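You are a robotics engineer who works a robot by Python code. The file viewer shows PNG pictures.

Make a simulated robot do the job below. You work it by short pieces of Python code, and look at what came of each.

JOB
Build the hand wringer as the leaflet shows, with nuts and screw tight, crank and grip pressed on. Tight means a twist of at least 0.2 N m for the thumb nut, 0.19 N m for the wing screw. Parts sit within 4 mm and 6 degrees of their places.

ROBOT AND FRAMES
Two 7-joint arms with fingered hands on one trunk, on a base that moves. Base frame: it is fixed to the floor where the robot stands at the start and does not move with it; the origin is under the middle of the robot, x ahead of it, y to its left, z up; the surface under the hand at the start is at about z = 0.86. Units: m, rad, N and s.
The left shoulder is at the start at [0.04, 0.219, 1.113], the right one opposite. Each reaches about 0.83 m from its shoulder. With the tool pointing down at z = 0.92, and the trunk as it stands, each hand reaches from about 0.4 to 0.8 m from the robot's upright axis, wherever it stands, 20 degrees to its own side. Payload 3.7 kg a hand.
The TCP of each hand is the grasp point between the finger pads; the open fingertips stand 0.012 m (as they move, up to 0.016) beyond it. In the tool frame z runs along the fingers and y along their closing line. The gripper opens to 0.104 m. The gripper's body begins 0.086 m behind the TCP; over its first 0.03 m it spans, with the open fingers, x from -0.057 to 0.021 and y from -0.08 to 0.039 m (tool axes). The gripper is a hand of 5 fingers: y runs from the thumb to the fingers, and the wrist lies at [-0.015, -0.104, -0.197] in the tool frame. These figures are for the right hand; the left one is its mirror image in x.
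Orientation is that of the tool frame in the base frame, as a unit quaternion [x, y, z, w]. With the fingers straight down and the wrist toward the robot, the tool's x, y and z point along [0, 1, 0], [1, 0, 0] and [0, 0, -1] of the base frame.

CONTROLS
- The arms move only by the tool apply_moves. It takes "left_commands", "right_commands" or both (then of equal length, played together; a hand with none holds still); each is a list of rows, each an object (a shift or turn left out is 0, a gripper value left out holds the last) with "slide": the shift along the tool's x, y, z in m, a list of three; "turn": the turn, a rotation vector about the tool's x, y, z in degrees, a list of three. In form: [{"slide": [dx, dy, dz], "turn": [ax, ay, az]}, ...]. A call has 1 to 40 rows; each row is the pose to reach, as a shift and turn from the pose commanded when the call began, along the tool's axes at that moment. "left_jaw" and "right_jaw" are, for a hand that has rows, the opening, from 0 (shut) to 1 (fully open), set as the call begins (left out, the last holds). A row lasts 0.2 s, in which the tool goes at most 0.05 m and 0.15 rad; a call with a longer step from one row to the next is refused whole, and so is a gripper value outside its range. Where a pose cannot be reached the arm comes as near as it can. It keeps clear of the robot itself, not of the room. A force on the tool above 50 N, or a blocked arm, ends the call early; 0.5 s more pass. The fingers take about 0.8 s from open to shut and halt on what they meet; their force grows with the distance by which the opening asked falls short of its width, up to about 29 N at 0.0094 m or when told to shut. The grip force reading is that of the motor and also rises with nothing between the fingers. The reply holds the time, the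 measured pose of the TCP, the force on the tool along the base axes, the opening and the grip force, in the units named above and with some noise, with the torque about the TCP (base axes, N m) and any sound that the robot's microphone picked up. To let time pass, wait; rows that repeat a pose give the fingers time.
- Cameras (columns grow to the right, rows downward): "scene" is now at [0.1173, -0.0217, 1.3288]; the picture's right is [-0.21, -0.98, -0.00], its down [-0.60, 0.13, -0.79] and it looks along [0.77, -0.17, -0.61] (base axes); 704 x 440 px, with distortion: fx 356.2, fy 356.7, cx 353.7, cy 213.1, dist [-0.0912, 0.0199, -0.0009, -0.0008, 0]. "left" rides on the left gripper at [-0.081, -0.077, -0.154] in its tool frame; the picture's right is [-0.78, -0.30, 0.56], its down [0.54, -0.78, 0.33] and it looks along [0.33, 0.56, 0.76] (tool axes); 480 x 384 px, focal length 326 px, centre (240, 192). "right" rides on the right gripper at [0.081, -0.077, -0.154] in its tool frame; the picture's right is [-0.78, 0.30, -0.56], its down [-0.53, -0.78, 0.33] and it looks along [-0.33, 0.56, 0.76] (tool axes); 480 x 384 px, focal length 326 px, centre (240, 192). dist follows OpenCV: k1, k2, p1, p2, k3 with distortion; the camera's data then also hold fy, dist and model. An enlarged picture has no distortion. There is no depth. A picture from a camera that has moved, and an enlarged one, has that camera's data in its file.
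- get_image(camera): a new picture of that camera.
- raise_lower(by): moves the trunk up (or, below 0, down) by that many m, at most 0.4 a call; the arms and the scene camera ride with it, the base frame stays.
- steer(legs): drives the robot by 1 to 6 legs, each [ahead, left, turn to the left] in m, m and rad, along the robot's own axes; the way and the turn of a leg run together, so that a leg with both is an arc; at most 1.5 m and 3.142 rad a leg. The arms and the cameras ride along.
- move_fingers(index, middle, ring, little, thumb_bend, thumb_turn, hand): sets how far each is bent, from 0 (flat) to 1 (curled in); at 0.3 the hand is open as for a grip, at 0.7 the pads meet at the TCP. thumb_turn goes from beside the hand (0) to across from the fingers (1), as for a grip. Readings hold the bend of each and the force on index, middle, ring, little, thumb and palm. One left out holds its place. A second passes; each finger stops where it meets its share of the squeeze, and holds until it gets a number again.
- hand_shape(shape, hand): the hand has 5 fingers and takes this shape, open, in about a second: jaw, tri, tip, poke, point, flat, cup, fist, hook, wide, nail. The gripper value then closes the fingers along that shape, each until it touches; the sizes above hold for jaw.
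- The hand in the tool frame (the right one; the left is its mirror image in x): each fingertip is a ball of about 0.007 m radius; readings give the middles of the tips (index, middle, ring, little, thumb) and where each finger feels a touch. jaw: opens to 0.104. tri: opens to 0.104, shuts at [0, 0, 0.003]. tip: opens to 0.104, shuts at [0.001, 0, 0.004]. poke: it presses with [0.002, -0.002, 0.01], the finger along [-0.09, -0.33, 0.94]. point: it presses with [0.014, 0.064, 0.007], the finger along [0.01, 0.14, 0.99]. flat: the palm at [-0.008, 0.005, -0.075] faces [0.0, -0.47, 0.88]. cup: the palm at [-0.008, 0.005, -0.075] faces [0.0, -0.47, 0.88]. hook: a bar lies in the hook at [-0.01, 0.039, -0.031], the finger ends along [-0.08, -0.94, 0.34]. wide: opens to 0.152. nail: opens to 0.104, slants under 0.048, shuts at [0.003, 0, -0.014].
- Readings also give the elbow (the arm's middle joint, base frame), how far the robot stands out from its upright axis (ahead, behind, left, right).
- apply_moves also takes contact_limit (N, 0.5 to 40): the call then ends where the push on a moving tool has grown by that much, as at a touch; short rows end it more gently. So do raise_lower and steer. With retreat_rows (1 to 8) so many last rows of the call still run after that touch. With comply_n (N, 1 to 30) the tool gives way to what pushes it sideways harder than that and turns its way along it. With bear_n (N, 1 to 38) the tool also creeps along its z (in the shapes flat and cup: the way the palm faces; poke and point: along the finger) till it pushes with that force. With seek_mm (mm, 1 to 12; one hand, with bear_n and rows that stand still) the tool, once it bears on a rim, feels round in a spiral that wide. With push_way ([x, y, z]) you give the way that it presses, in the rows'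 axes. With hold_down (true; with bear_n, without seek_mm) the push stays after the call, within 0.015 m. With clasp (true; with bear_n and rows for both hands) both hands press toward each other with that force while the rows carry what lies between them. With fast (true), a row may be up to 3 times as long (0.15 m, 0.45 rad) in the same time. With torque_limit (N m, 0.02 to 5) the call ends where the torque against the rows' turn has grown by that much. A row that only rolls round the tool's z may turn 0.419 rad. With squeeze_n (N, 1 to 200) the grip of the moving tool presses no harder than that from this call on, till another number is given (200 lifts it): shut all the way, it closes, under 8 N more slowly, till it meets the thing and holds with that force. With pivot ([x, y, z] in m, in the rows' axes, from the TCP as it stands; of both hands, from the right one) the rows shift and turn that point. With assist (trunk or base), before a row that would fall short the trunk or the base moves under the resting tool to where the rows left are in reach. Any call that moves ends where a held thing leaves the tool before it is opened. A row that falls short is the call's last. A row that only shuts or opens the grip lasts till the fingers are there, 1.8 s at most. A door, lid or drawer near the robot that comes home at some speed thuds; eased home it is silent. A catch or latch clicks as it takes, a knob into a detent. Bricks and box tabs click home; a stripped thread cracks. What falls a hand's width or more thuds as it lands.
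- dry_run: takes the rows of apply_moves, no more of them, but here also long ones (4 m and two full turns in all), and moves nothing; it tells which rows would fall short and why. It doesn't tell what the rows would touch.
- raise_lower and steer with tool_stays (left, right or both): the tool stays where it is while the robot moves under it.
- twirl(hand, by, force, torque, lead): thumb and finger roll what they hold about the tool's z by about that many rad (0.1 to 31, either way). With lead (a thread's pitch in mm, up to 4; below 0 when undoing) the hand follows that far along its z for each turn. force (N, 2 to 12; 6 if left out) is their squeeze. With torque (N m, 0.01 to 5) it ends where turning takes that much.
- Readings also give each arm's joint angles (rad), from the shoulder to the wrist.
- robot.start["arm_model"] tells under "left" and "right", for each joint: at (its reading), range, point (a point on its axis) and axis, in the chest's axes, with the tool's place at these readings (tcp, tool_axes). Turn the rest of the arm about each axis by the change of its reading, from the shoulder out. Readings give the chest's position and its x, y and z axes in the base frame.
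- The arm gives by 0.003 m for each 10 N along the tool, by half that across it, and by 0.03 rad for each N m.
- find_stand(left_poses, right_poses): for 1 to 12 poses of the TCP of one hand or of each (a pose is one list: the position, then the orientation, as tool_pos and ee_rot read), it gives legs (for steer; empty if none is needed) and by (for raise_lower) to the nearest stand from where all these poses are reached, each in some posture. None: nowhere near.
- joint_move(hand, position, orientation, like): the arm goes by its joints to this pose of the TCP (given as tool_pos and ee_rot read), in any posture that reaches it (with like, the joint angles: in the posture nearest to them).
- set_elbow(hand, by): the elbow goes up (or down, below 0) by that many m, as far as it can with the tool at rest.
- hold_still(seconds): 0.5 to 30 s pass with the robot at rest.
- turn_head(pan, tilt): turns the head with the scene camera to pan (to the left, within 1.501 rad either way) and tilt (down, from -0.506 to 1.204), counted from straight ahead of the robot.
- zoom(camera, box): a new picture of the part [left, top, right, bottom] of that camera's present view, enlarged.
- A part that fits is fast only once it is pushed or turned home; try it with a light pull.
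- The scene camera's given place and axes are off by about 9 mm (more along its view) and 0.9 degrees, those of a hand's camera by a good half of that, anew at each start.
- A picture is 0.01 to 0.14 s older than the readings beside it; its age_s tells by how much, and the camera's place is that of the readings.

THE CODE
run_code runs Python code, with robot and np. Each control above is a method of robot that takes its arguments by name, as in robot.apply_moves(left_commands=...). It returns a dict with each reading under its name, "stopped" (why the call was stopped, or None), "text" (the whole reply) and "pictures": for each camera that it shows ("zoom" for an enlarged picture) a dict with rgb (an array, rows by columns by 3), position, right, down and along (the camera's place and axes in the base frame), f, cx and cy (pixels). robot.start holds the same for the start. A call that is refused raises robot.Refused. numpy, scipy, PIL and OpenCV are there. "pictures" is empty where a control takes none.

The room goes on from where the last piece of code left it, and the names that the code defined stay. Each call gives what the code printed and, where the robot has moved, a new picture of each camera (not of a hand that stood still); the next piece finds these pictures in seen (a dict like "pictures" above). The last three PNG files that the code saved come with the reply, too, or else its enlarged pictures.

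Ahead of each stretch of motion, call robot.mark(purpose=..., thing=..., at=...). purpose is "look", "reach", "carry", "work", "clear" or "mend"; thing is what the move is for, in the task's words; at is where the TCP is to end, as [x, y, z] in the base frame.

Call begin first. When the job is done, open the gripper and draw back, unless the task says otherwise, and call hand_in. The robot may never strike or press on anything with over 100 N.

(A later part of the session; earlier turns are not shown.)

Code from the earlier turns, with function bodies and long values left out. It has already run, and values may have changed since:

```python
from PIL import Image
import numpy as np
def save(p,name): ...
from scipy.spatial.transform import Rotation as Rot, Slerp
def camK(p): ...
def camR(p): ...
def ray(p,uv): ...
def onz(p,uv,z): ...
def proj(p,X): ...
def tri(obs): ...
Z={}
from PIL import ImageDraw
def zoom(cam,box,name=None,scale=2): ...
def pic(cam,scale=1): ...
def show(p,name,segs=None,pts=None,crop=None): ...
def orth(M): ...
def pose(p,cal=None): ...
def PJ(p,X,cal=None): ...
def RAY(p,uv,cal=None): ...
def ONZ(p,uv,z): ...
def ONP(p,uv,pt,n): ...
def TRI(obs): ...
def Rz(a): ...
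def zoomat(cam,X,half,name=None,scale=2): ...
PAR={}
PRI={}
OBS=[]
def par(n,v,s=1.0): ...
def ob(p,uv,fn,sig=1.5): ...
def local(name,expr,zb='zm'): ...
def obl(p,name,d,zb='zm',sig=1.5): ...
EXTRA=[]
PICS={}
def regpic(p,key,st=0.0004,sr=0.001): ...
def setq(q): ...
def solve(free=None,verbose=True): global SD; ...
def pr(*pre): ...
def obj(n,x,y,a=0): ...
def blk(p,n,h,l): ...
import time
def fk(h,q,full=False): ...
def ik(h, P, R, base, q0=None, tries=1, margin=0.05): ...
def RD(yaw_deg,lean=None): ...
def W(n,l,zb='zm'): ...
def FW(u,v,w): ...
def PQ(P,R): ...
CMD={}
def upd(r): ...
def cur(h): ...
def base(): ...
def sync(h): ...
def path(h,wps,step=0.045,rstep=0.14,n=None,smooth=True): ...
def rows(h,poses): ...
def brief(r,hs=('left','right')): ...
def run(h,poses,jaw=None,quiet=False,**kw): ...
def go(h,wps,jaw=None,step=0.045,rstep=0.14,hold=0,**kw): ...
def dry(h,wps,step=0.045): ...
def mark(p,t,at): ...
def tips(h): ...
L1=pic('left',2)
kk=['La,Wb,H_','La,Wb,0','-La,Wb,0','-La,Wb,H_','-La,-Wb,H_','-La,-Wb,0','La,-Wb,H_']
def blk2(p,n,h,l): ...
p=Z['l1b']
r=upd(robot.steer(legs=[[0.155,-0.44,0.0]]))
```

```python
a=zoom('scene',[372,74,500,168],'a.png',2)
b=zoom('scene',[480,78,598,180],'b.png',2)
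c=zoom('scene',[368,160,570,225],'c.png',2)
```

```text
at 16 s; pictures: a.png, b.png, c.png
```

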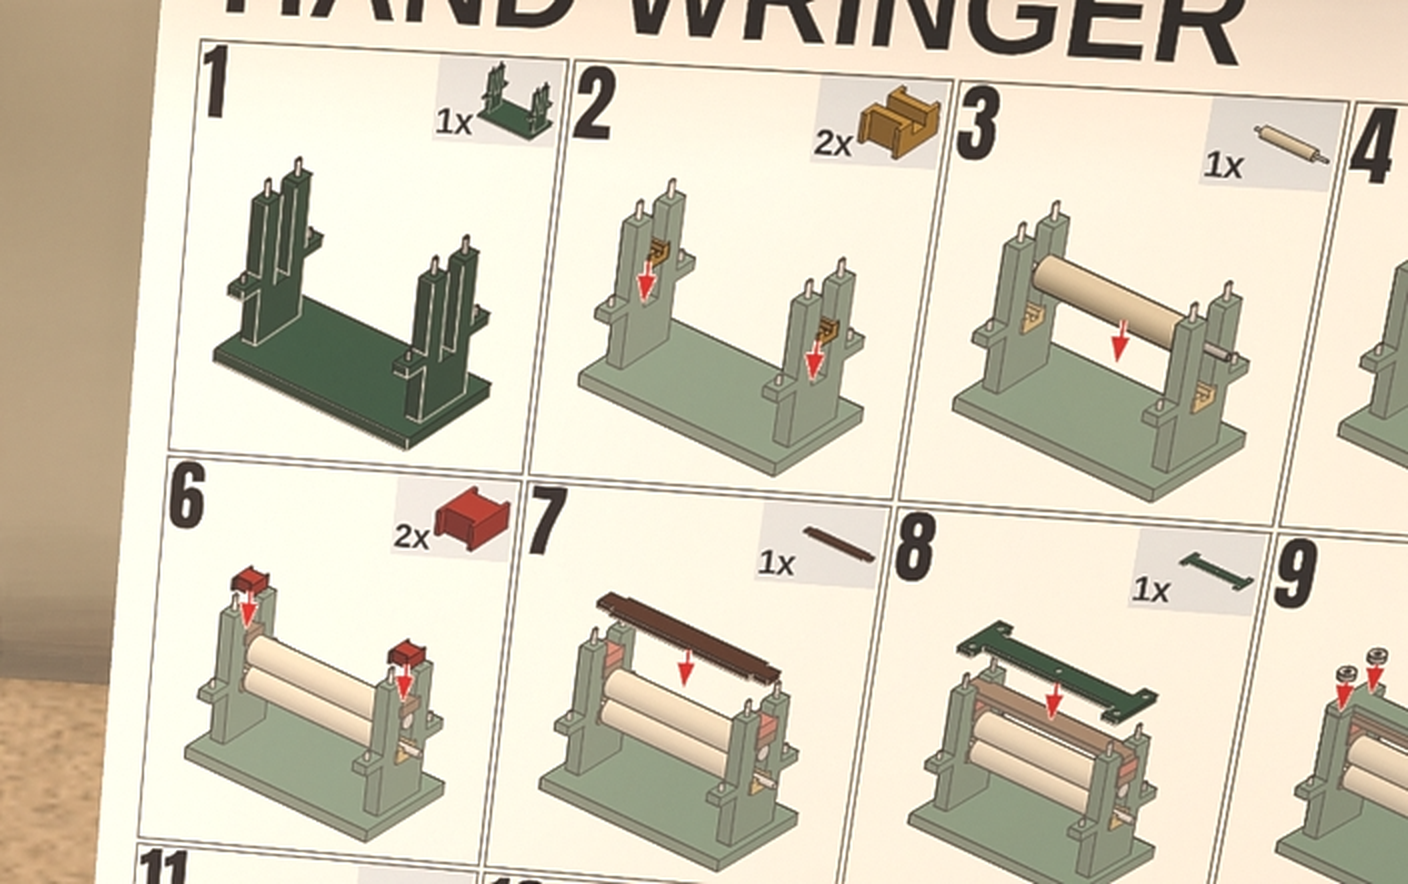

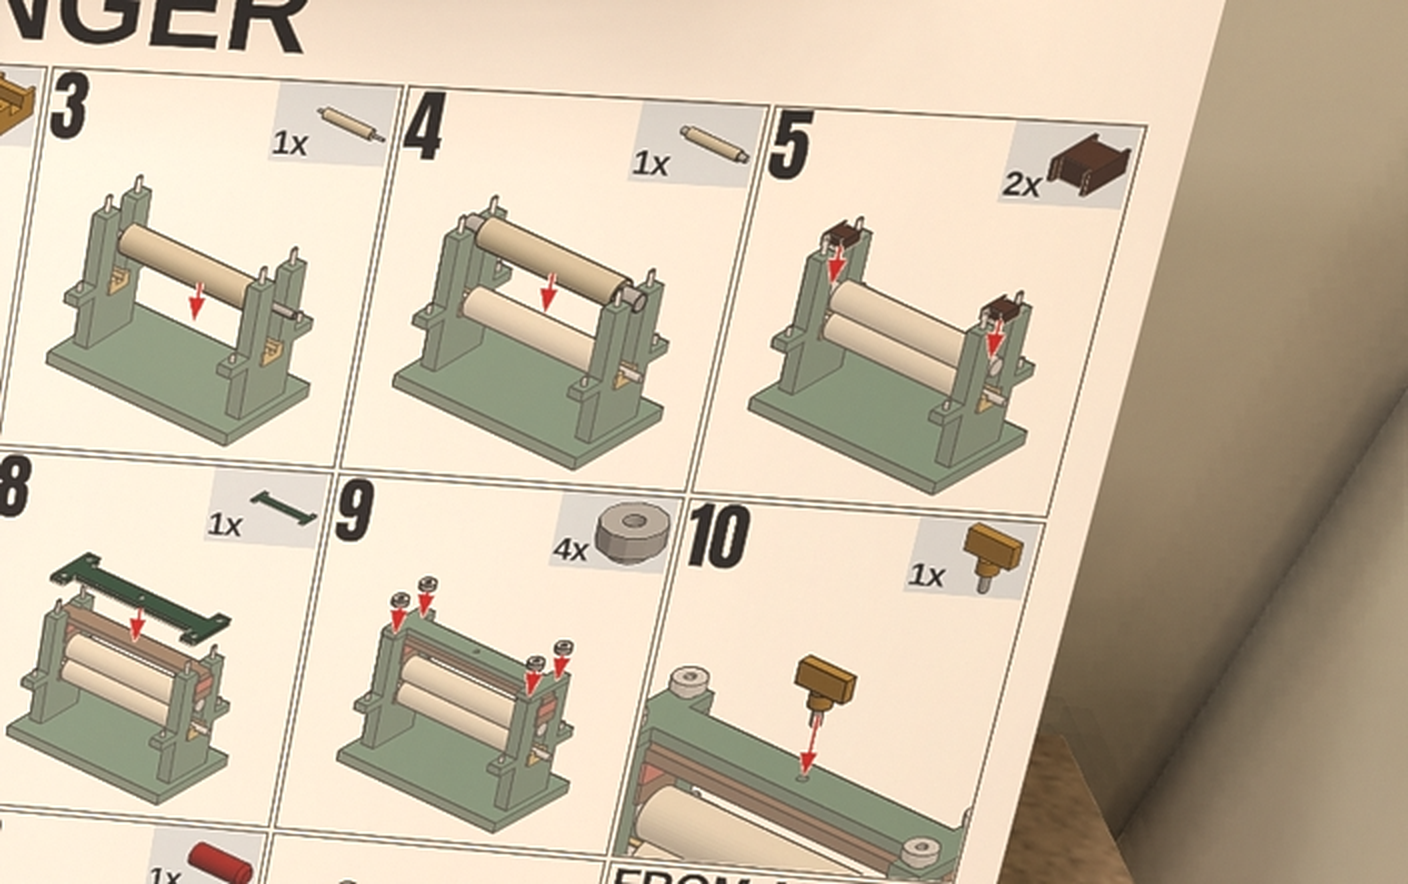

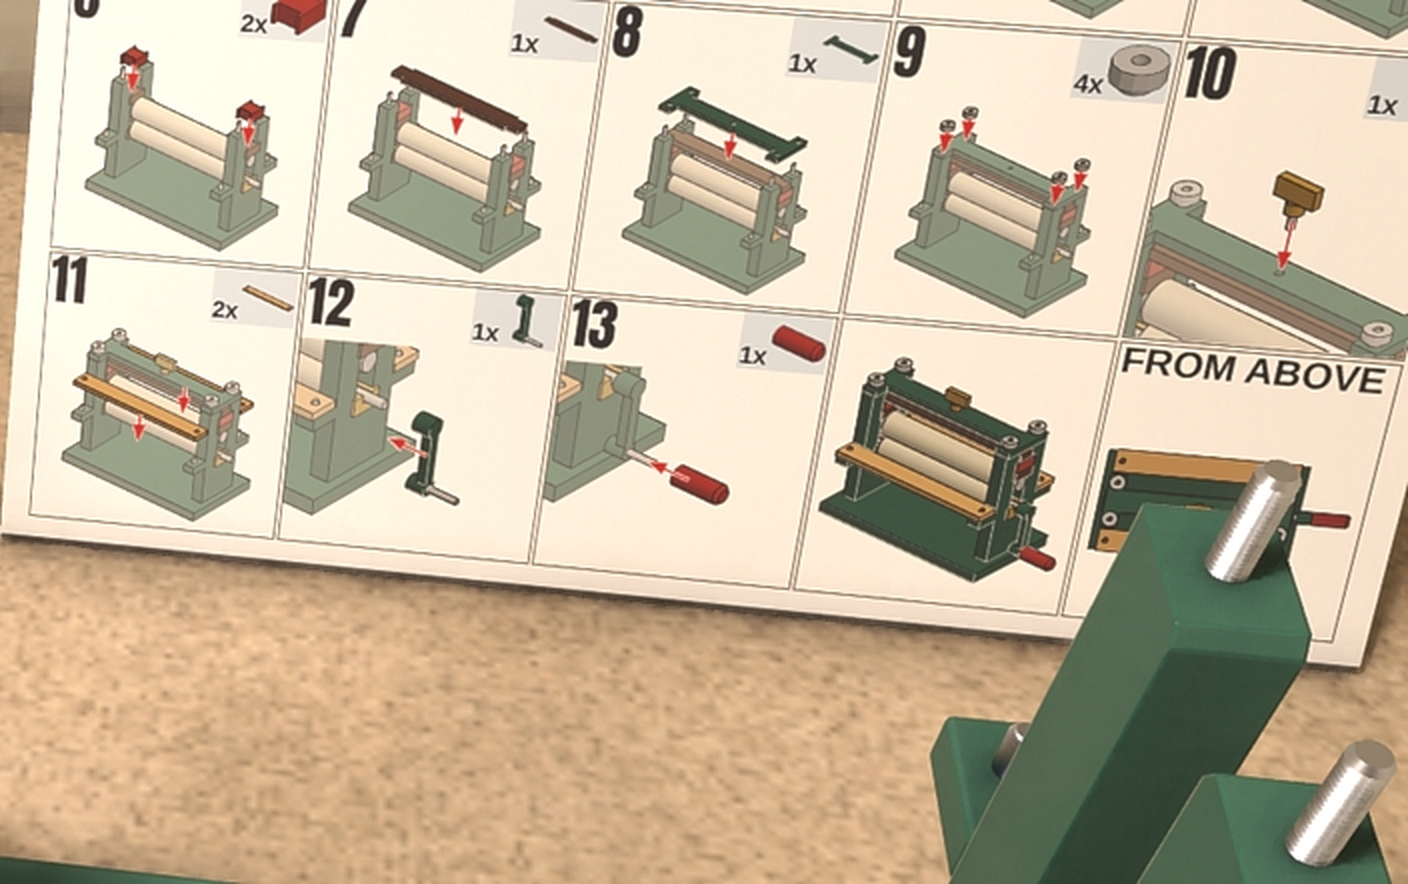

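```python
Z['s2L']=zoom('scene',[285,170,385,345],'a.png',2)
Z['s2R']=zoom('scene',[480,190,600,370],'b.png',2)
Z['l2b']=zoom('left',[255,190,385,320],'c.png',2.5)
Z['s2b']=zoom('scene',[185,180,300,290]); Z['l2F']=zoom('left',[155,0,370,170]); Z['s2all']=zoom('scene',[290,170,590,370]); Z['s2m']=zoom('scene',[20,135,320,290])
Z['s2Lt']=zoom('scene',[280,168,390,242]); Z['s2Rt']=zoom('scene',[490,190,600,275])
for k in Z:
    if k[:2] in('s2','l2'): regpic(Z[k],k[:2])
```

```text
at 16 s; pictures: a.png, b.png, c.png
```

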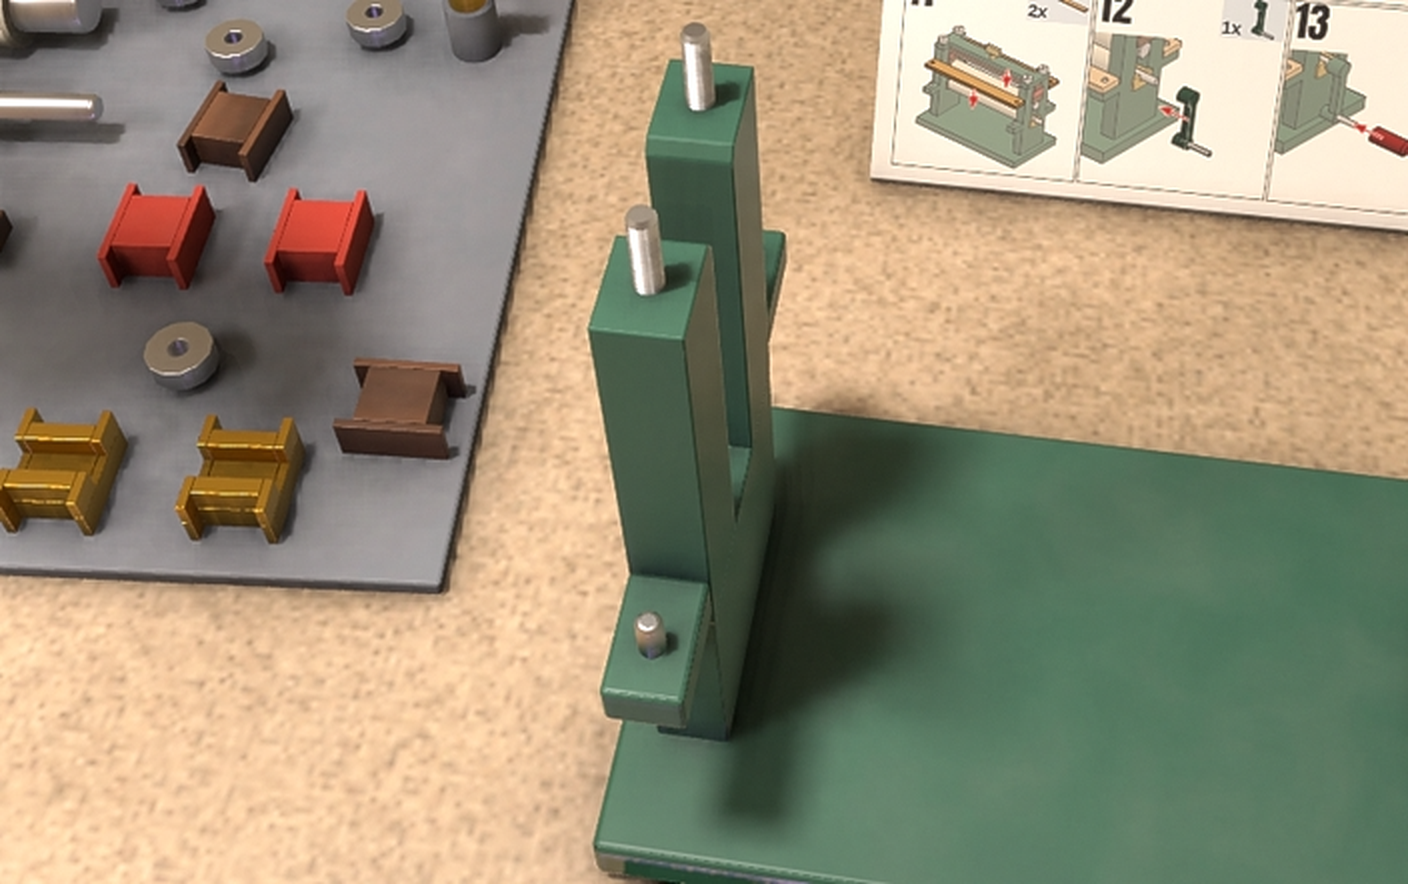

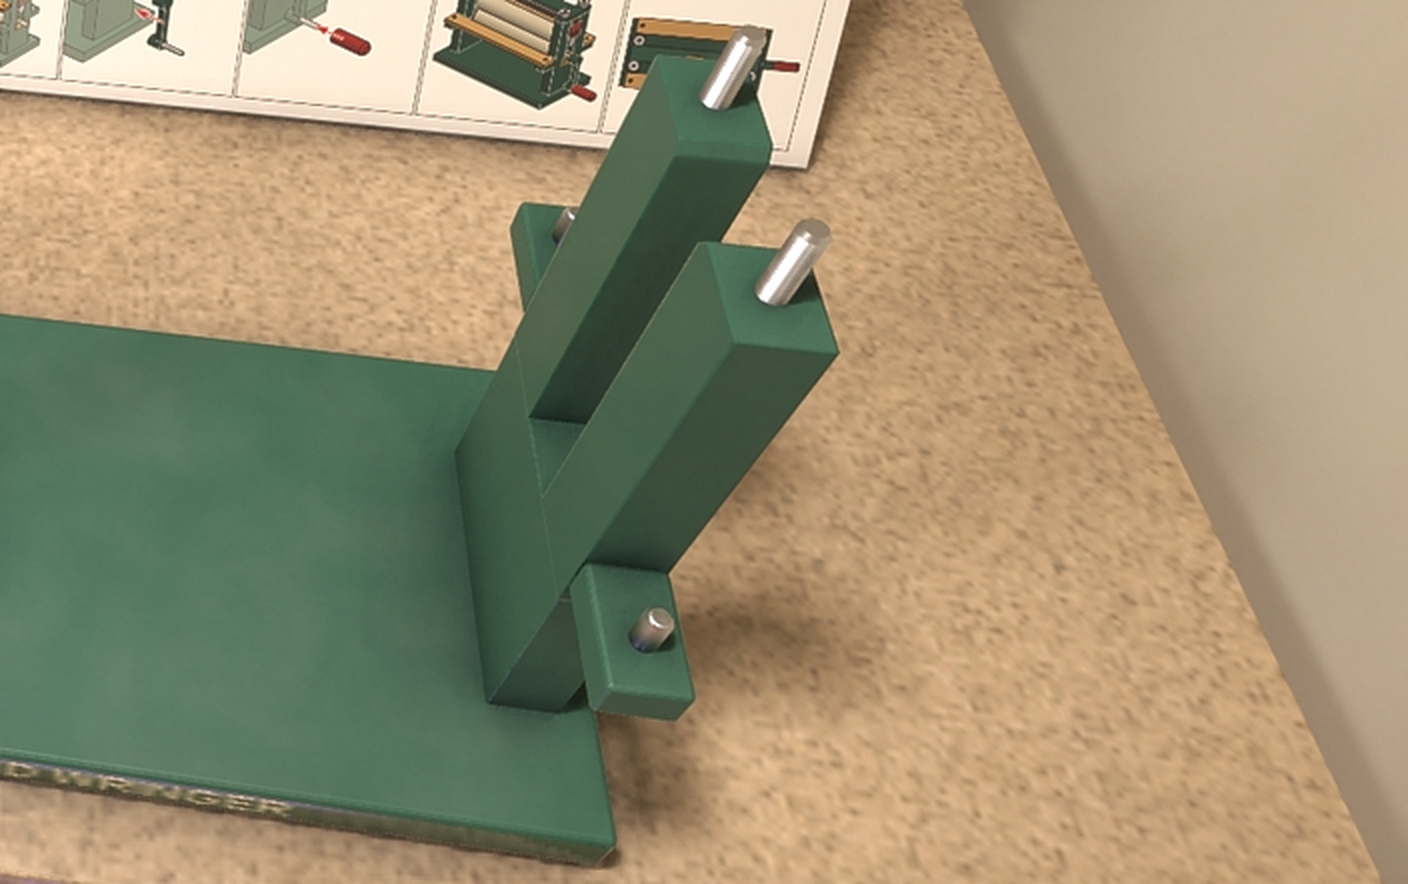

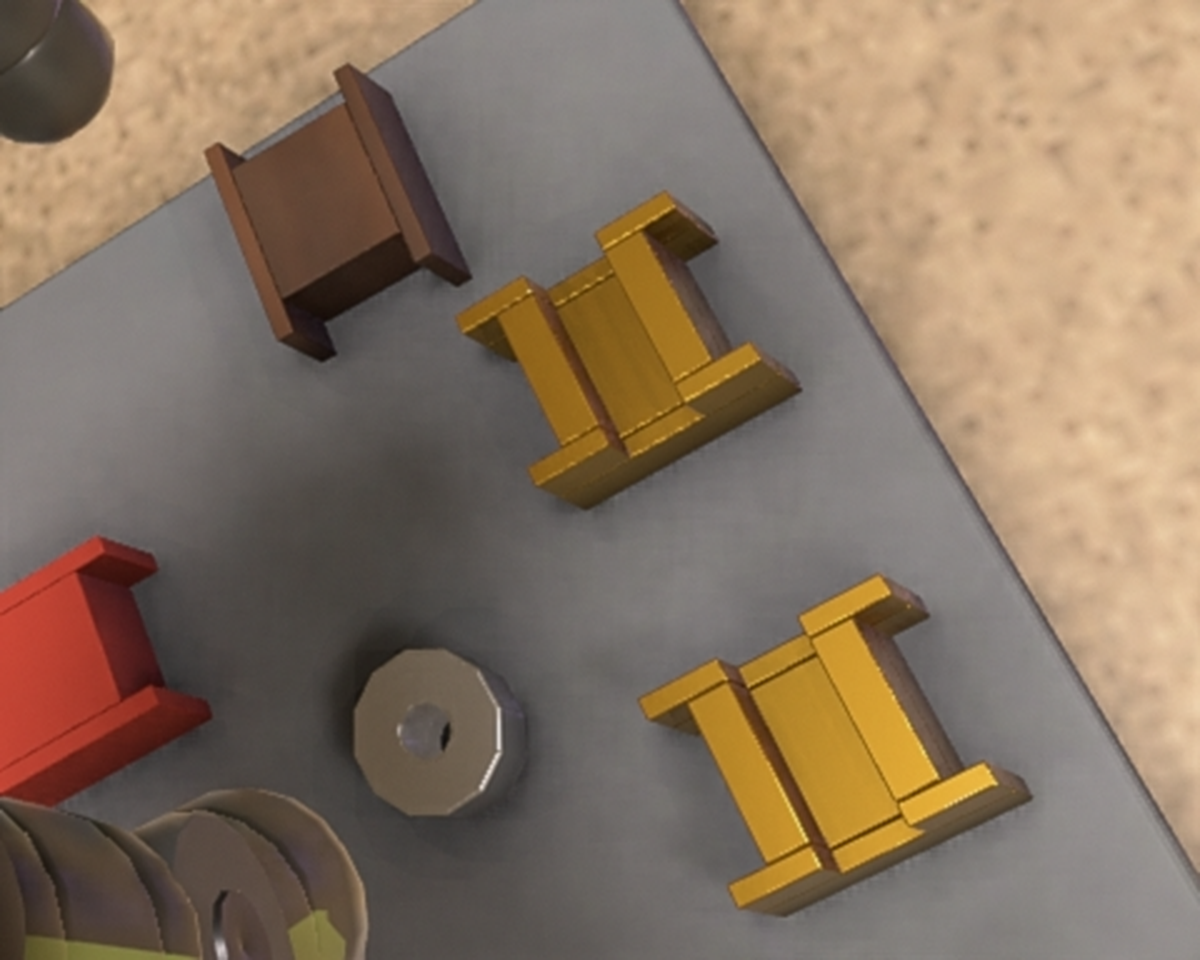

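```python
lib5=r'''
from scipy.ndimage import map_coordinates, gaussian_filter
class G:
    def __init__(s): s.E=[];s.B=[];s.C=[]
    def box(s,lo,hi,edges=True):
        lo,hi=np.minimum(lo,hi),np.maximum(lo,hi); s.B.append((lo,hi))
        if edges:
            for ax in range(3):
                o=[i for i in range(3) if i!=ax]
                for a in (lo,hi):
                    for b in (lo,hi):
                        p=np.zeros(3);p[o[0]]=a[o[0]];p[o[1]]=b[o[1]];q=p.copy();p[ax]=lo[ax];q[ax]=hi[ax];s.E.append((p,q))
    def edge(s,p,q): s.E.append((np.array(p,float),np.array(q,float)))
    def loop(s,pts):
        for i in range(len(pts)): s.edge(pts[i],pts[(i+1)%len(pts)])
    def circle(s,c,ax,r,n=16):
        ax=np.array(ax,float); a=np.cross(ax,[0.3,0.5,0.81]);a/=np.linalg.norm(a);b=np.cross(ax,a); r=r*(1+(np.pi/n)**2/3)
        s.loop([np.array(c)+r*(np.cos(t)*a+np.sin(t)*b) for t in np.arange(n)*2*np.pi/n])
    def cyl(s,p,q,r,sil=True): s.C.append((np.array(p,float),np.array(q,float),r,sil))
    def edges(s,cam):
        E=list(s.E)
        for p,q,r,sil in s.C:
            if not sil: continue
            ax=(q-p)/np.linalg.norm(q-p); d=cam-p; d=d-ax*(d@ax); L=np.linalg.norm(d); d=d/L; e=np.cross(ax,d); k=min(r/L,0.99)
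            for sg in(1,-1):
                o=r*(k*d+sg*np.sqrt(1-k*k)*e); E.append((p+o,q+o))
        return np.array(E)
    def hidden(s,cam,X,eps=0.0004):
        D=X-cam; hid=np.zeros(len(X),bool)
        with np.errstate(divide='ignore',invalid='ignore'):
            for lo,hi in s.B:
                t1=(lo+eps-cam)/D;t2=(hi-eps-cam)/D; a=np.minimum(t1,t2).max(1);b=np.maximum(t1,t2).min(1); hid|=(a<b)&(a<1)&(b>0)
            for p,q,r,_ in s.C:
                L=np.linalg.norm(q-p);ax=(q-p)/L;o=cam-p;oa=o@ax;Da=D@ax;op=o-oa*ax;Dp=D-np.outer(Da,ax)
                A=(Dp*Dp).sum(1);Bq=Dp@op;Cq=op@op-(r-eps)**2;disc=Bq*Bq-A*Cq;sq=np.sqrt(np.maximum(disc,0))
                t1=(eps-oa)/Da;t2=(L-eps-oa)/Da
                a=np.maximum((-Bq-sq)/A,np.minimum(t1,t2));b=np.minimum((-Bq+sq)/A,np.maximum(t1,t2)); hid|=(disc>0)&(a<b)&(a<1)&(b>0)
        return hid
def g_frame(q):
    g=G(); U,s,t,V,H,ch,cw,hs,bt=[q[k] for k in('U','s','t','V','H','ch','cw','hs','bt')]
    for sv in(1,-1):
        v0,v1=sv*V-t,sv*V+t
        g.box([-U,v0,bt],[U,v1,hs],False); g.loop([[-s,v0,hs],[s,v0,hs],[s,v1,hs],[-s,v1,hs]])
        for k in(1,-1):
            g.box([k*s,v0,hs-0.002],[k*U,v1,H-ch],False); g.box([k*(s+cw),v0,hs],[k*U,v1,H],False)
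            g.loop([[k*(s+cw),v0,H],[k*U,v0,H],[k*U,v1,H],[k*(s+cw),v1,H]]); g.edge([k*s,v0,H-ch],[k*s,v1,H-ch])
            for v in(v0,v1): g.edge([k*s,v,hs],[k*s,v,H-ch]); g.edge([k*U,v,bt],[k*U,v,H])
            g.cyl([k*q['su'],sv*V,H],[k*q['su'],sv*V,H+q['sl']-0.001],q['sr'])
            g.box([k*(U-0.002),v0-0.0003,q['hb']-0.0125],[k*q['Ub'],v1+0.0003,q['hb']],False)
            g.cyl([k*q['pu'],sv*V,q['hb']],[k*q['pu'],sv*V,q['hb']+q['pl']-0.001],q['pr'])
    g.box([-q['bu'],-q['bv'],0],[q['bu'],q['bv'],bt],False)
    return g
def g_block(hk,notch=False):
    def f(q):
        g=G(); La,Wb,Wi,wa,h=q['La'],q['Wb'],q['Wi'],q['wa'],q[hk]
        if not notch:
            for k in(1,-1):
                g.box([-La,k*Wi,0],[La,k*Wb,h],False)
                g.edge([-La,k*Wb,h],[La,k*Wb,h]);g.edge([-La,k*Wb,0],[La,k*Wb,0])
                for j in(1,-1):
                    g.edge([j*wa,k*Wi,h],[j*La,k*Wi,h]);g.edge([j*wa,k*Wi,0],[j*La,k*Wi,0]);g.loop([[j*La,k*Wi,0],[j*La,k*Wb,0],[j*La,k*Wb,h],[j*La,k*Wi,h]])
                g.edge([k*wa,-Wi,h],[k*wa,Wi,h]);g.edge([k*wa,-Wi,0],[k*wa,Wi,0])
            g.box([-wa,-Wi-0.001,0],[wa,Wi+0.001,h],False)
        else:
            nw,nh=q['nw'],q['nh']
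            for k in(1,-1):
                g.box([-La,k*Wi,0],[La,k*Wb,nh],False); g.edge([-La,k*Wb,0],[La,k*Wb,0]); g.edge([-nw,k*Wb,nh],[nw,k*Wb,nh])
                for j in(1,-1):
                    g.box([j*nw,k*Wi,0],[j*La,k*Wb,h],False); g.edge([j*nw,k*Wb,h],[j*La,k*Wb,h]); g.edge([j*nw,k*Wb,nh],[j*nw,k*Wb,h])
                    g.edge([j*wa,k*Wi,h],[j*La,k*Wi,h]);g.edge([j*wa,k*Wi,0],[j*La,k*Wi,0]);g.loop([[j*La,k*Wi,0],[j*La,k*Wb,0],[j*La,k*Wb,h],[j*La,k*Wi,h]])
                g.edge([k*wa,-Wi,h],[k*wa,Wi,h]);g.edge([k*wa,-Wi,0],[k*wa,Wi,0]);g.edge([k*nw,-Wb,h],[k*nw,Wb,h])
                g.box([k*nw,-Wi-0.001,0],[k*wa,Wi+0.001,h],False)
            g.box([-wa,-Wi-0.001,0],[wa,Wi+0.001,nh],False)
        return g
    return f
def g_board(q):
    g=G(); g.box([-q['dw'],-q['dl'],0],[q['dw'],q['dl'],q['dh']])
    for k in(1,-1): g.circle([0,k*q['V'],q['dh']],[0,0,1],q['dr'])
    return g
def g_bar(q):
    g=G(); g.box([-q['aw'],-q['al'],0],[q['aw'],q['al'],q['ah']])
    for k in(1,-1): g.box([-q['atw'],k*q['al'],0],[q['atw'],k*q['atl'],q['ah']])
    return g
def g_beam(q):
    g=G(); V=q['V']; g.box([-q['mw'],-V+q['mt2'],0],[q['mw'],V-q['mt2'],q['mh']])
    for k in(1,-1):
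        g.box([-q['mU'],k*V-q['mt2'],0],[q['mU'],k*V+q['mt2'],q['mh']])
        for j in(1,-1): g.circle([j*q['su'],k*V,q['mh']],[0,0,1],q['mr'])
    g.circle([0,0,q['mh']],[0,0,1],q['mr2'])
    return g
def g_rol1(q):
    g=G(); R,L=q['rR'],q['rL']; g.cyl([0,-L+0.002,0],[0,L-0.002,0],R); g.cyl([0,L,0],[0,q['r1l']-0.001,0],q['r1r']); g.cyl([0,-L,0],[0,-q['r1L']+0.001,0],q['r1r'])
    for k in(1,-1): g.circle([0,k*L,0],[0,1,0],R-0.0007,24)
    g.circle([0,q['r1l'],0],[0,1,0],q['r1r']-0.0007,12);g.circle([0,-q['r1L'],0],[0,1,0],q['r1r']-0.0007,12)
    return g
def g_rol2(q):
    g=G(); R,L=q['rR'],q['rL']; g.cyl([0,-L+0.002,0],[0,L-0.002,0],R)
    for k in(1,-1): g.cyl([0,k*L,0],[0,k*(q['r2l']-0.001),0],q['r2r']); g.circle([0,k*L,0],[0,1,0],R-0.0007,24); g.circle([0,k*q['r2l'],0],[0,1,0],q['r2r']-0.0007,20)
    return g
def g_nut(q):
    g=G(); g.cyl([0,0,q['nb']],[0,0,q['hn']],q['nR']); g.circle([0,0,q['hn']],[0,0,1],q['nR']-0.0002,24); g.circle([0,0,q['nb']],[0,0,1],q['nR']-0.0002,24); g.circle([0,0,q['hn']],[0,0,1],q['nr'],12); return g
GEO={'F':g_frame,'br1':g_block('hbr',True),'br2':g_block('hbr',True),'rd1':g_block('hrd'),'rd2':g_block('hrd'),'bn1':g_block('hbn'),'bn2':g_block('hbn'),'bd1':g_board,'bd2':g_board,'bar':g_bar,'beam':g_beam,'rol1':g_rol1,'rol2':g_rol2,'nA':g_nut,'nB':g_nut,'nC':g_nut,'nD':g_nut}
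FREEPOSE={}   # name -> (t0,R0): pose = this plus the six numbers name_d0..5
def opose(n,q=None):
    q=q or PAR
    if n in FREEPOSE:
        t,R=FREEPOSE[n]; d=[q['%s_d%d'%(n,i)] for i in range(6)]
        return t+np.array(d[:3]), Rot.from_rotvec(d[3:]).as_matrix()@R
    z=q['zt'] if n=='F' else q['zm']+(q['rR']+q['rz'] if n[:3]=='rol' else 0)
    return np.array([q[n+'_x'],q[n+'_y'],z]),Rz(q[n+'_a'])
def setfree(n,t,R,st=0.004,sr=0.05):
    FREEPOSE[n]=(np.array(t,float),np.array(R))
    st=np.ones(3)*st; sr=np.ones(3)*sr
    for i in range(6): par('%s_d%d'%(n,i),0.,st[i] if i<3 else sr[i-3])
def wedges(p,n,q,g=None):
    t,R=opose(n,q); o,_=pose(p); g=g or GEO[n](q); return g.edges(R.T@(o-t))@R.T+t
def samples(p,n,occ,spacing=7):
    E=wedges(p,n,PAR); s=p['scale']; o,Rc=pose(p); Hh,Ww=p['rgb'].shape[:2]
    A=PJ(p,E[:,0])/s;B=PJ(p,E[:,1])/s; idx=[];fr=[]
    for i in range(len(E)):
        if ((E[i]-o)@Rc[:,2]).min()<0.03: continue
        L=np.linalg.norm(A[i]-B[i])
        if L<2.5: continue
        k=int(min(60,max(1,L//spacing))); m=min(0.3,3/L); idx+=[i]*k; fr+=list(m+(1-2*m)*(np.arange(k)+0.5)/k)
    if not idx: return np.zeros(0,int),np.zeros(0)
    idx=np.array(idx);fr=np.array(fr); X=E[idx,0]+(E[idx,1]-E[idx,0])*fr[:,None]; uv=PJ(p,X)/s
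    ok=(uv[:,0]>4)&(uv[:,0]<Ww-5)&(uv[:,1]>4)&(uv[:,1]<Hh-5)
    for m in set(occ)|{n}:
        t,R=opose(m); ok&=~GEO[m](PAR).hidden(R.T@(o-t),(X-t)@R)
    if 'mask' in p: ok&=~p['mask'][np.clip(uv[:,1].astype(int),0,Hh-1),np.clip(uv[:,0].astype(int),0,Ww-1)]
    return idx[ok],fr[ok]
def match(p,n,occ,rad_m):
    idx,fr=samples(p,n,occ)
    if len(idx)==0: return None
    s=p['scale']; E=wedges(p,n,PAR); o,Rc=pose(p)
    X=E[idx,0]+(E[idx,1]-E[idx,0])*fr[:,None]; uv=PJ(p,X)/s; T=(PJ(p,X+(E[idx,1]-E[idx,0])*0.01)/s-uv); T/=np.linalg.norm(T,axis=1)[:,None]; N=np.stack([-T[:,1],T[:,0]],1)
    if '_im' not in p: p['_im']=gaussian_filter(np.sqrt(np.asarray(p['rgb'],float)/255.)*255,(0.7,0.7,0))
    rad=max(1.5,rad_m*p['f']/np.median((X-o)@Rc[:,2])); ks=np.arange(-np.ceil(rad)-1,np.ceil(rad)+1.01,0.5); prof=0
    for dt in(-2,-1,0,1,2):
        Q=uv[:,None]+N[:,None]*ks[None,:,None]+T[:,None]*dt-0.5
        prof=prof+np.stack([map_coordinates(p['_im'][...,c],[Q[...,1],Q[...,0]],order=1,mode='nearest') for c in range(3)],-1)/5
    gr=np.linalg.norm(prof[:,2:]-prof[:,:-2],axis=2); kk=ks[1:-1]
    pk=np.zeros_like(gr,bool); pk[:,1:-1]=(gr[:,1:-1]>=gr[:,:-2])&(gr[:,1:-1]>gr[:,2:])
    sc=np.where(pk,np.minimum(gr,25)**0.7*gr**0.15*np.exp(-0.5*(kk/(0.8*rad))**2),0); j=np.clip(sc.argmax(1),1,len(kk)-2); ii=np.arange(len(j))
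    g0,g1,g2=gr[ii,j-1],gr[ii,j],gr[ii,j+1]; off=kk[j]+0.5*np.clip(0.5*(g0-g2)/np.minimum(g0-2*g1+g2,-1e-6),-0.5,0.5)
    ok=(sc.max(1)>0)&(g1>3.0)
    return dict(p=p,n=n,idx=idx[ok],fr=fr[ok],uv=(uv+N*off[:,None])[ok],N=N[ok],w=np.minimum(1,g1[ok]/15)**0.5,rad=rad)
def efit(jobs,free,rads=(0.004,0.002,0.001,0.0007),useobs=False,verbose=True,sig=1.2):
    """jobs: (picture,[objects],[occluders]); free: list of names or prefixes ending in *"""
    names=[n for n in PAR if any(n==f or (f.endswith('*') and n.startswith(f[:-1])) for f in free)]
    groups={}
    if useobs:
        for o in OBS: groups.setdefault(id(o[0]),[]).append(o)
    for rm in rads:
        setq(PAR); M=[m for p,ns,occ in jobs for n in ns for m in [match(p,n,list(ns)+list(occ),rm)] if m is not None and len(m['idx'])]
        def res(q):
            setq(q); out=[]; gs={}
            for m in M:
                if m['n'] not in gs: gs[m['n']]=GEO[m['n']](q)
                E=wedges(m['p'],m['n'],q,gs[m['n']]); X=E[m['idx'],0]+(E[m['idx'],1]-E[m['idx'],0])*m['fr'][:,None]
                out.append(((PJ(m['p'],X)/m['p']['scale']-m['uv'])*m['N']).sum(1))
            ex=[np.zeros(0)]
            for g in groups.values():
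                e=PJ(g[0][0],np.array([o[2](q) for o in g]))-np.array([o[1] for o in g]); ex.append((e/np.array([o[3] for o in g])[:,None]).ravel())
            for f in EXTRA: ex.append(np.atleast_1d(f(q)))
            return np.concatenate(out),np.concatenate(ex+[np.array([(q[n]-PRI[n][0])/PRI[n][1] for n in names])])
        w0=np.concatenate([m['w'] for m in M]); cc=np.concatenate([np.full(len(m['w']),max(0.6,m['rad']*0.35)) for m in M])
        r,e=res(PAR); J=np.zeros((len(r),len(names)));Je=np.zeros((len(e),len(names)))
        for i,n in enumerate(names):
            q=dict(PAR);q[n]+=1e-5; a,b=res(q); J[:,i]=(a-r)/1e-5; Je[:,i]=(b-e)/1e-5
        dx=np.zeros(len(names))
        for it in range(15):
            rr=r+J@dx; w=w0**2/(1+(rr/cc)**2)**2/(sig*2)**2
            Hs=J.T@(J*w[:,None])+Je.T@Je; dx=-np.linalg.solve(Hs,J.T@(w*r)+Je.T@e)
        for n,d in zip(names,dx): PAR[n]+=d
    setq(PAR); SD.update(zip(names,np.sqrt(np.diag(np.linalg.inv(Hs))))); rr=r+J@dx; k=0; s=''
    for m in M:
        x=rr[k:k+len(m['w'])];k+=len(x); s+='%s/%s %d:%.0f%% '%(m['p'].get('key'),m['n'],len(x),100*(np.abs(x)<1).mean())
    if verbose: print(s)
def overlay(p,ns,occ=(),name='a.png',crop=None,pts=None,scale=None):
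    s=scale or p['scale']; im=Image.fromarray(np.asarray(p['rgb']).astype('uint8')); im=im.resize((int(im.width*s),int(im.height*s)),Image.LANCZOS); d=ImageDraw.Draw(im)
    for n in ns:
        idx,fr=samples(p,n,list(ns)+list(occ),3); E=wedges(p,n,PAR)
        if len(idx)==0: continue
        for u in PJ(p,E[idx,0]+(E[idx,1]-E[idx,0])*fr[:,None])*s/p['scale']: d.rectangle([u[0]-1,u[1]-1,u[0],u[1]],fill=(255,0,255) if n=='F' else (0,255,255))
    if pts is not None:
        for u in PJ(p,np.array(pts))*s/p['scale']: d.line([(u[0]-6,u[1]),(u[0]+6,u[1])],fill=(255,255,0)); d.line([(u[0],u[1]-6),(u[0],u[1]+6)],fill=(255,255,0))
    if crop: im=im.crop(crop)
    if name: im.save(name)
    return im
'''
open('lib5.py','w').write(lib5); exec(lib5)
for n,v in dict(cw=0.0025,sr=0.004,pr=0.004,Ub=0.093,nw=0.007,nh=0.0105,dr=0.005,mw=0.018,mr=0.005,mr2=0.004,rR=0.02,rL=0.122,r1l=0.156,r1L=0.19,r1r=0.006,r2l=0.155,r2r=0.014,rz=0.0,nb=0.004,nR=0.0135,nr=0.004).items(): par(n,v,0.003)
obj('rol1',0.785,0.1,0.02);obj('rol2',0.855,0.1,0.02)
setq(PAR)
overlay(Z['s2L'],['F','br1','br2','rd1','rd2','bn1','bn2','nA'],name='a.png'); overlay(Z['l2b'],['br1','br2','bn2','nA'],name='b.png',scale=1.5)
overlay(Z['s2m'],['rol1','rol2','bd1','bd2','bar','beam'],name='c.png')
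```

```text
at 16 s; pictures: a.png, b.png, c.png
```

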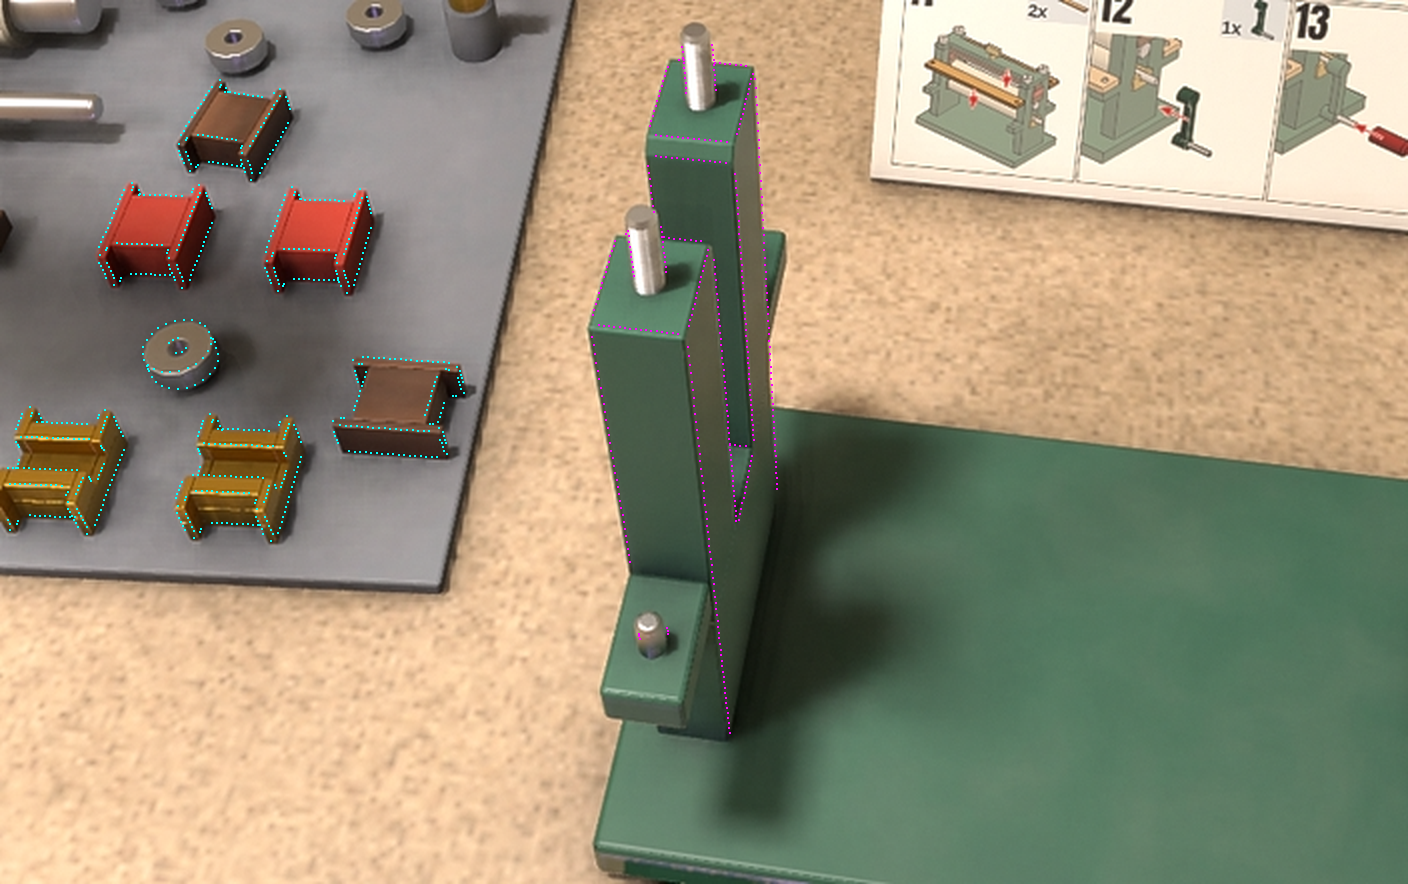

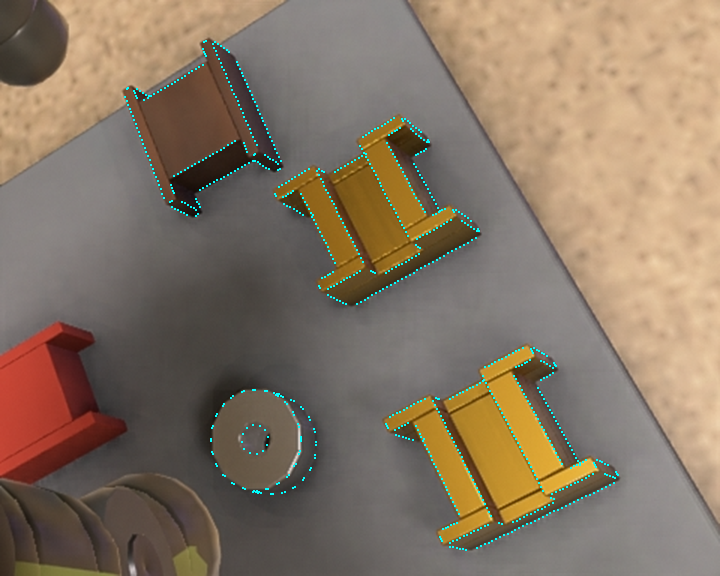

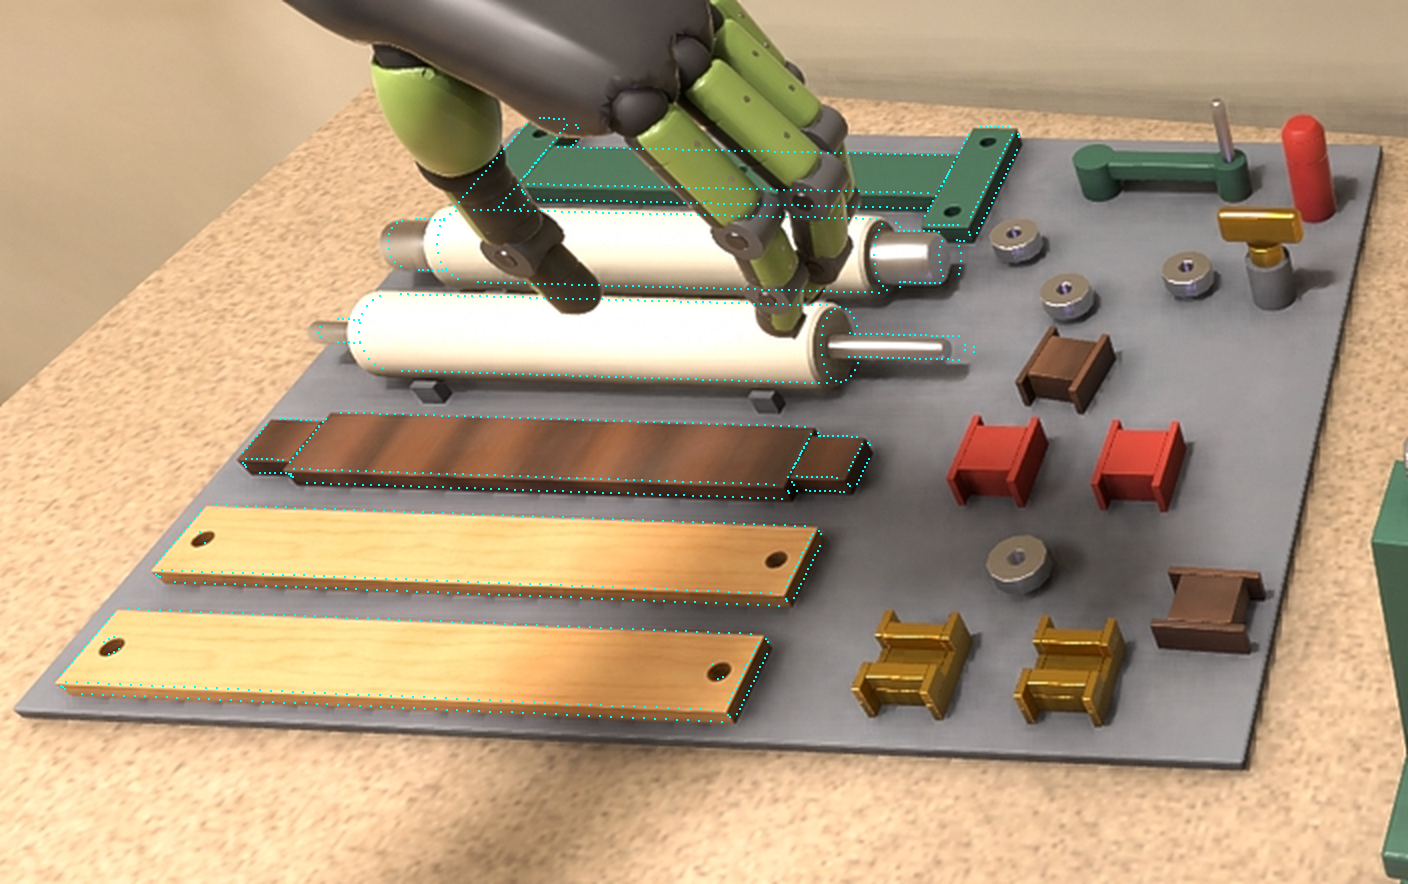

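```python
for n,v in dict(rol1_x=0.787,rol1_y=0.110,rol2_x=0.857,rol2_y=0.108).items(): PAR[n]=v
PAR['r1L']=0.186
BL=['br1','br2','rd1','rd2','bn1','bn2']; LG=['rol1','rol2','bd1','bd2','bar','beam']; NU=['nA','nB','nC','nD']
efit([(Z['s_long'],['rol1','rol2'],[]),(Z['l_all'],['rol1','rol2'],[]),(Z['s2m'],['rol1','rol2'],[])],['rol1_*','rol2_*','rR','rL','r1l','r1L','r1r','r2l','r2r','rz'],rads=(0.006,0.004,0.002,0.001))
jobs=[(Z['s_small'],BL+['nA'],[]),(Z['r_small'],BL+['nA'],[]),(Z['s_back'],NU[1:],BL),(Z['s_upR'],['F'],[]),(Z['s_upL'],['F'],[]),(Z['r_upL'],['F'],[]),(Z['s_long'],LG,[]),(Z['l_all'],LG,[]),(Z['l_front'],LG,[]),(Z['s1a'],BL+['bd1','bd2','bar'],[]),(Z['l1a'],BL+['nA'],[]),(Z['l1b'],BL+['nC','nD'],[]),(Z['s2L'],['F'],[]),(Z['s2R'],['F'],[]),(Z['s2Lt'],['F'],[]),(Z['s2Rt'],['F'],[]),(Z['l2b'],['br1','br2','bn2','nA'],[]),(Z['s2b'],BL+['nA'],[]),(Z['l2F'],['F'],[]),(Z['s2m'],LG+NU,BL)]
t0=time.time()
for o in range(len(OBS)): OBS[o]=OBS[o][:3]+(OBS[o][3]*2,)
efit(jobs,['*'],rads=(0.002,0.001,0.0007),useobs=True); print(time.time()-t0)
print('; '.join('%s %.4f±%.4f'%(n,PAR[n],SD[n]) for n in PAR if not n.startswith('dp_')))
for k in PICS: print(k,PICS[k][0]['dp'])
```

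```text
s0/rol1 151:93% s0/rol2 104:93% l0/rol1 116:78% l0/rol2 112:93% s2/rol1 107:59% s2/rol2 106:80% 
s0/br1 137:96% s0/br2 135:96% s0/rd1 88:98% s0/rd2 90:99% s0/bn1 81:95% s0/bn2 103:98% s0/nA 55:89% r0/br1 133:77% r0/br2 123:80% r0/rd1 26:85% r0/rd2 83:92% r0/bn2 91:92% r0/nA 53:85% s0/nB 55:85% s0/nC 55:89% s0/nD 55:93% s0/F 445:87% s0/F 305:89% r0/F 175:63% s0/rol1 148:95% s0/rol2 104:92% s0/bd1 211:100% s0/bd2 206:100% s0/bar 218:99% s0/beam 127:98% l0/rol1 122:74% l0/rol2 113:92% l0/bd1 15:100% l0/bd2 91:100% l0/bar 176:99% l0/beam 169:96% l0/rol1 32:78% l0/bd1 116:99% l0/bd2 154:100% l0/bar 142:99% s1/br1 116:96% s1/br2 113:96% s1/rd1 81:99% s1/rd2 54:100% s1/bn1 26:100% s1/bn2 75:100% s1/bd1 70:96% s1/bd2 57:98% s1/bar 64:94% l1/br1 87:99% l1/br2 80:84% l1/rd1 68:100% l1/rd2 56:100% l1/bn1 40:98% l1/bn2 48:100% l1/nA 49:88% l1/br1 5:100% l1/rd1 75:100% l1/rd2 48:100% l1/bn1 64:97% l1/nC 43:72% l1/nD 40:92% s2/F 192:87% s2/F 216:88% s2/F 273:85% s2/F 321:88% l2/br1 130:89% l2/br2 117:91% l2/bn2 76:100% l2/nA 47:87% s2/br1 100:100% s2/br2 98:100% s2/rd1 69:100% s2/rd2 69:94% s2/bn1 68:100% s2/bn2 78:99% s2/nA 51:96% l2/F 278:87% s2/rol1 96:66% s2/rol2 104:80% s2/bd1 167:100% s2/bd2 151:100% s2/bar 152:97% s2/beam 121:82% s2/nA 41:100% s2/nB 23:96% s2/nC 26:96% s2/nD 23:91% 
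30.05383610725403
scene0 0.0035±0.0009; scene1 0.0070±0.0011; scene2 -0.0122±0.0012; scene3 -0.0021±0.0009; scene4 0.0004±0.0011; scene5 0.0278±0.0011; right0 -0.0015±0.0015; right1 0.0002±0.0010; right2 0.0068±0.0012; right3 -0.0062±0.0018; right4 -0.0016±0.0025; right5 0.0078±0.0016; left0 -0.0033±0.0010; left1 0.0016±0.0009; left2 -0.0033±0.0011; left3 0.0036±0.0014; left4 -0.0098±0.0012; left5 -0.0080±0.0012; zt 0.8643±0.0018; mt 0.0038±0.0010; zm 0.8681±0.0015; F_x 0.5504±0.0009; F_y -0.5208±0.0010; F_a -0.0744±0.0014; bu 0.0881±0.0006; bv 0.1642±0.0006; bt 0.0187±0.0011; V 0.1399±0.0002; t 0.0120±0.0000; U 0.0487±0.0001; s 0.0150±0.0001; hs 0.0950±0.0010; H 0.2301±0.0010; ch 0.0036±0.0002; su 0.0330±0.0001; sl 0.0246±0.0012; pu 0.0719±0.0004; hb 0.1206±0.0013; pl 0.0122±0.0012; La 0.0207±0.0001; Wb 0.0164±0.0000; Wi 0.0129±0.0000; wa 0.0142±0.0001; hbr 0.0212±0.0001; hrd 0.0192±0.0001; hbn 0.0172±0.0001; br1_x 0.6036±0.0006; br1_y -0.1261±0.0006; br1_a 0.0207±0.0029; br2_x 0.6052±0.0007; br2_y -0.1960±0.0007; br2_a 0.0206±0.0031; rd1_x 0.7236±0.0007; rd1_y -0.1237±0.0006; rd1_a 0.0198±0.0042; rd2_x 0.7251±0.0007; rd2_y -0.1936±0.0007; rd2_a 0.0218±0.0040; bn1_x 0.7889±0.0007; bn1_y -0.1377±0.0007; bn1_a -0.1318±0.0059; bn2_x 0.6426±0.0007; bn2_y -0.2474±0.0007; bn2_a 1.5565±0.0039; hn 0.0145±0.0002; nA_x 0.6615±0.0007; nA_y -0.1542±0.0006; nA_a -0.0000±0.0010; nB_x 0.8884±0.0009; nB_y -0.0789±0.0007; nB_a -0.0000±0.0010; nC_x 0.8438±0.0008; nC_y -0.1213±0.0007; nC_a 0.0000±0.0010; nD_x 0.8655±0.0009; nD_y -0.1828±0.0008; nD_a 0.0000±0.0010; bd1_x 0.5918±0.0005; bd1_y 0.0985±0.0005; bd1_a 0.0201±0.0016; bd2_x 0.6538±0.0006; bd2_y 0.0998±0.0005; bd2_a 0.0206±0.0016; bar_x 0.7161±0.0006; bar_y 0.1009±0.0006; bar_a 0.0214±0.0017; beam_x 0.9388±0.0010; beam_y 0.1055±0.0007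; beam_a 0.0206±0.0028; dw 0.0200±0.0001; dl 0.1516±0.0003; dh 0.0093±0.0002; aw 0.0199±0.0001; al 0.1265±0.0003; atw 0.0138±0.0002; atl 0.1546±0.0003; ah 0.0108±0.0002; mh 0.0114±0.0004; mU 0.0467±0.0006; mt2 0.0134±0.0003; ck_x 0.9498±0.0032; ck_y -0.1094±0.0011; ck_a 0.0065±0.0472; gp_x 0.9410±0.0033; gp_y -0.2410±0.0015; gp_a 0.0000±0.0010; cL 0.0797±0.0012; ch1 0.0229±0.0017; ch2 0.0234±0.0013; ch3 0.0632±0.0012; gh 0.0578±0.0016; cw 0.0030±0.0002; sr 0.0039±0.0001; pr 0.0040±0.0003; Ub 0.0930±0.0030; nw 0.0068±0.0001; nh 0.0114±0.0004; dr 0.0048±0.0002; mw 0.0201±0.0003; mr 0.0050±0.0030; mr2 0.0040±0.0030; rR 0.0223±0.0001; rL 0.1220±0.0003; r1l 0.1560±0.0030; r1L 0.1900±0.0030; r1r 0.0030±0.0005; r2l 0.1538±0.0006; r2r 0.0143±0.0004; rz -0.0004±0.0005; nb 0.0044±0.0003; nR 0.0134±0.0001; nr 0.0042±0.0001; rol1_x 0.7828±0.0008; rol1_y 0.1022±0.0007; rol1_a 0.0215±0.0030; rol2_x 0.8528±0.0009; rol2_y 0.1037±0.0007; rol2_a 0.0197±0.0035
s0 [ 0.      0.0001 -0.0001 -0.0001 -0.0001  0.0004]
r0 [-0.      0.      0.0001 -0.0002 -0.      0.0002]
l0 [ 0.0001 -0.     -0.     -0.      0.0001 -0.0003]
s1 [ 0.0001  0.0001  0.     -0.0002  0.0003 -0.0002]
l1 [-0.0001 -0.     -0.      0.0002 -0.0003  0.0002]
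s2 [-0.0001 -0.0001 -0.      0.0003 -0.0002  0.0001]
l2 [-0.      0.     -0.     -0.0001  0.     -0.    ]
at 16 s; pictures: none, as the robot has not moved
```

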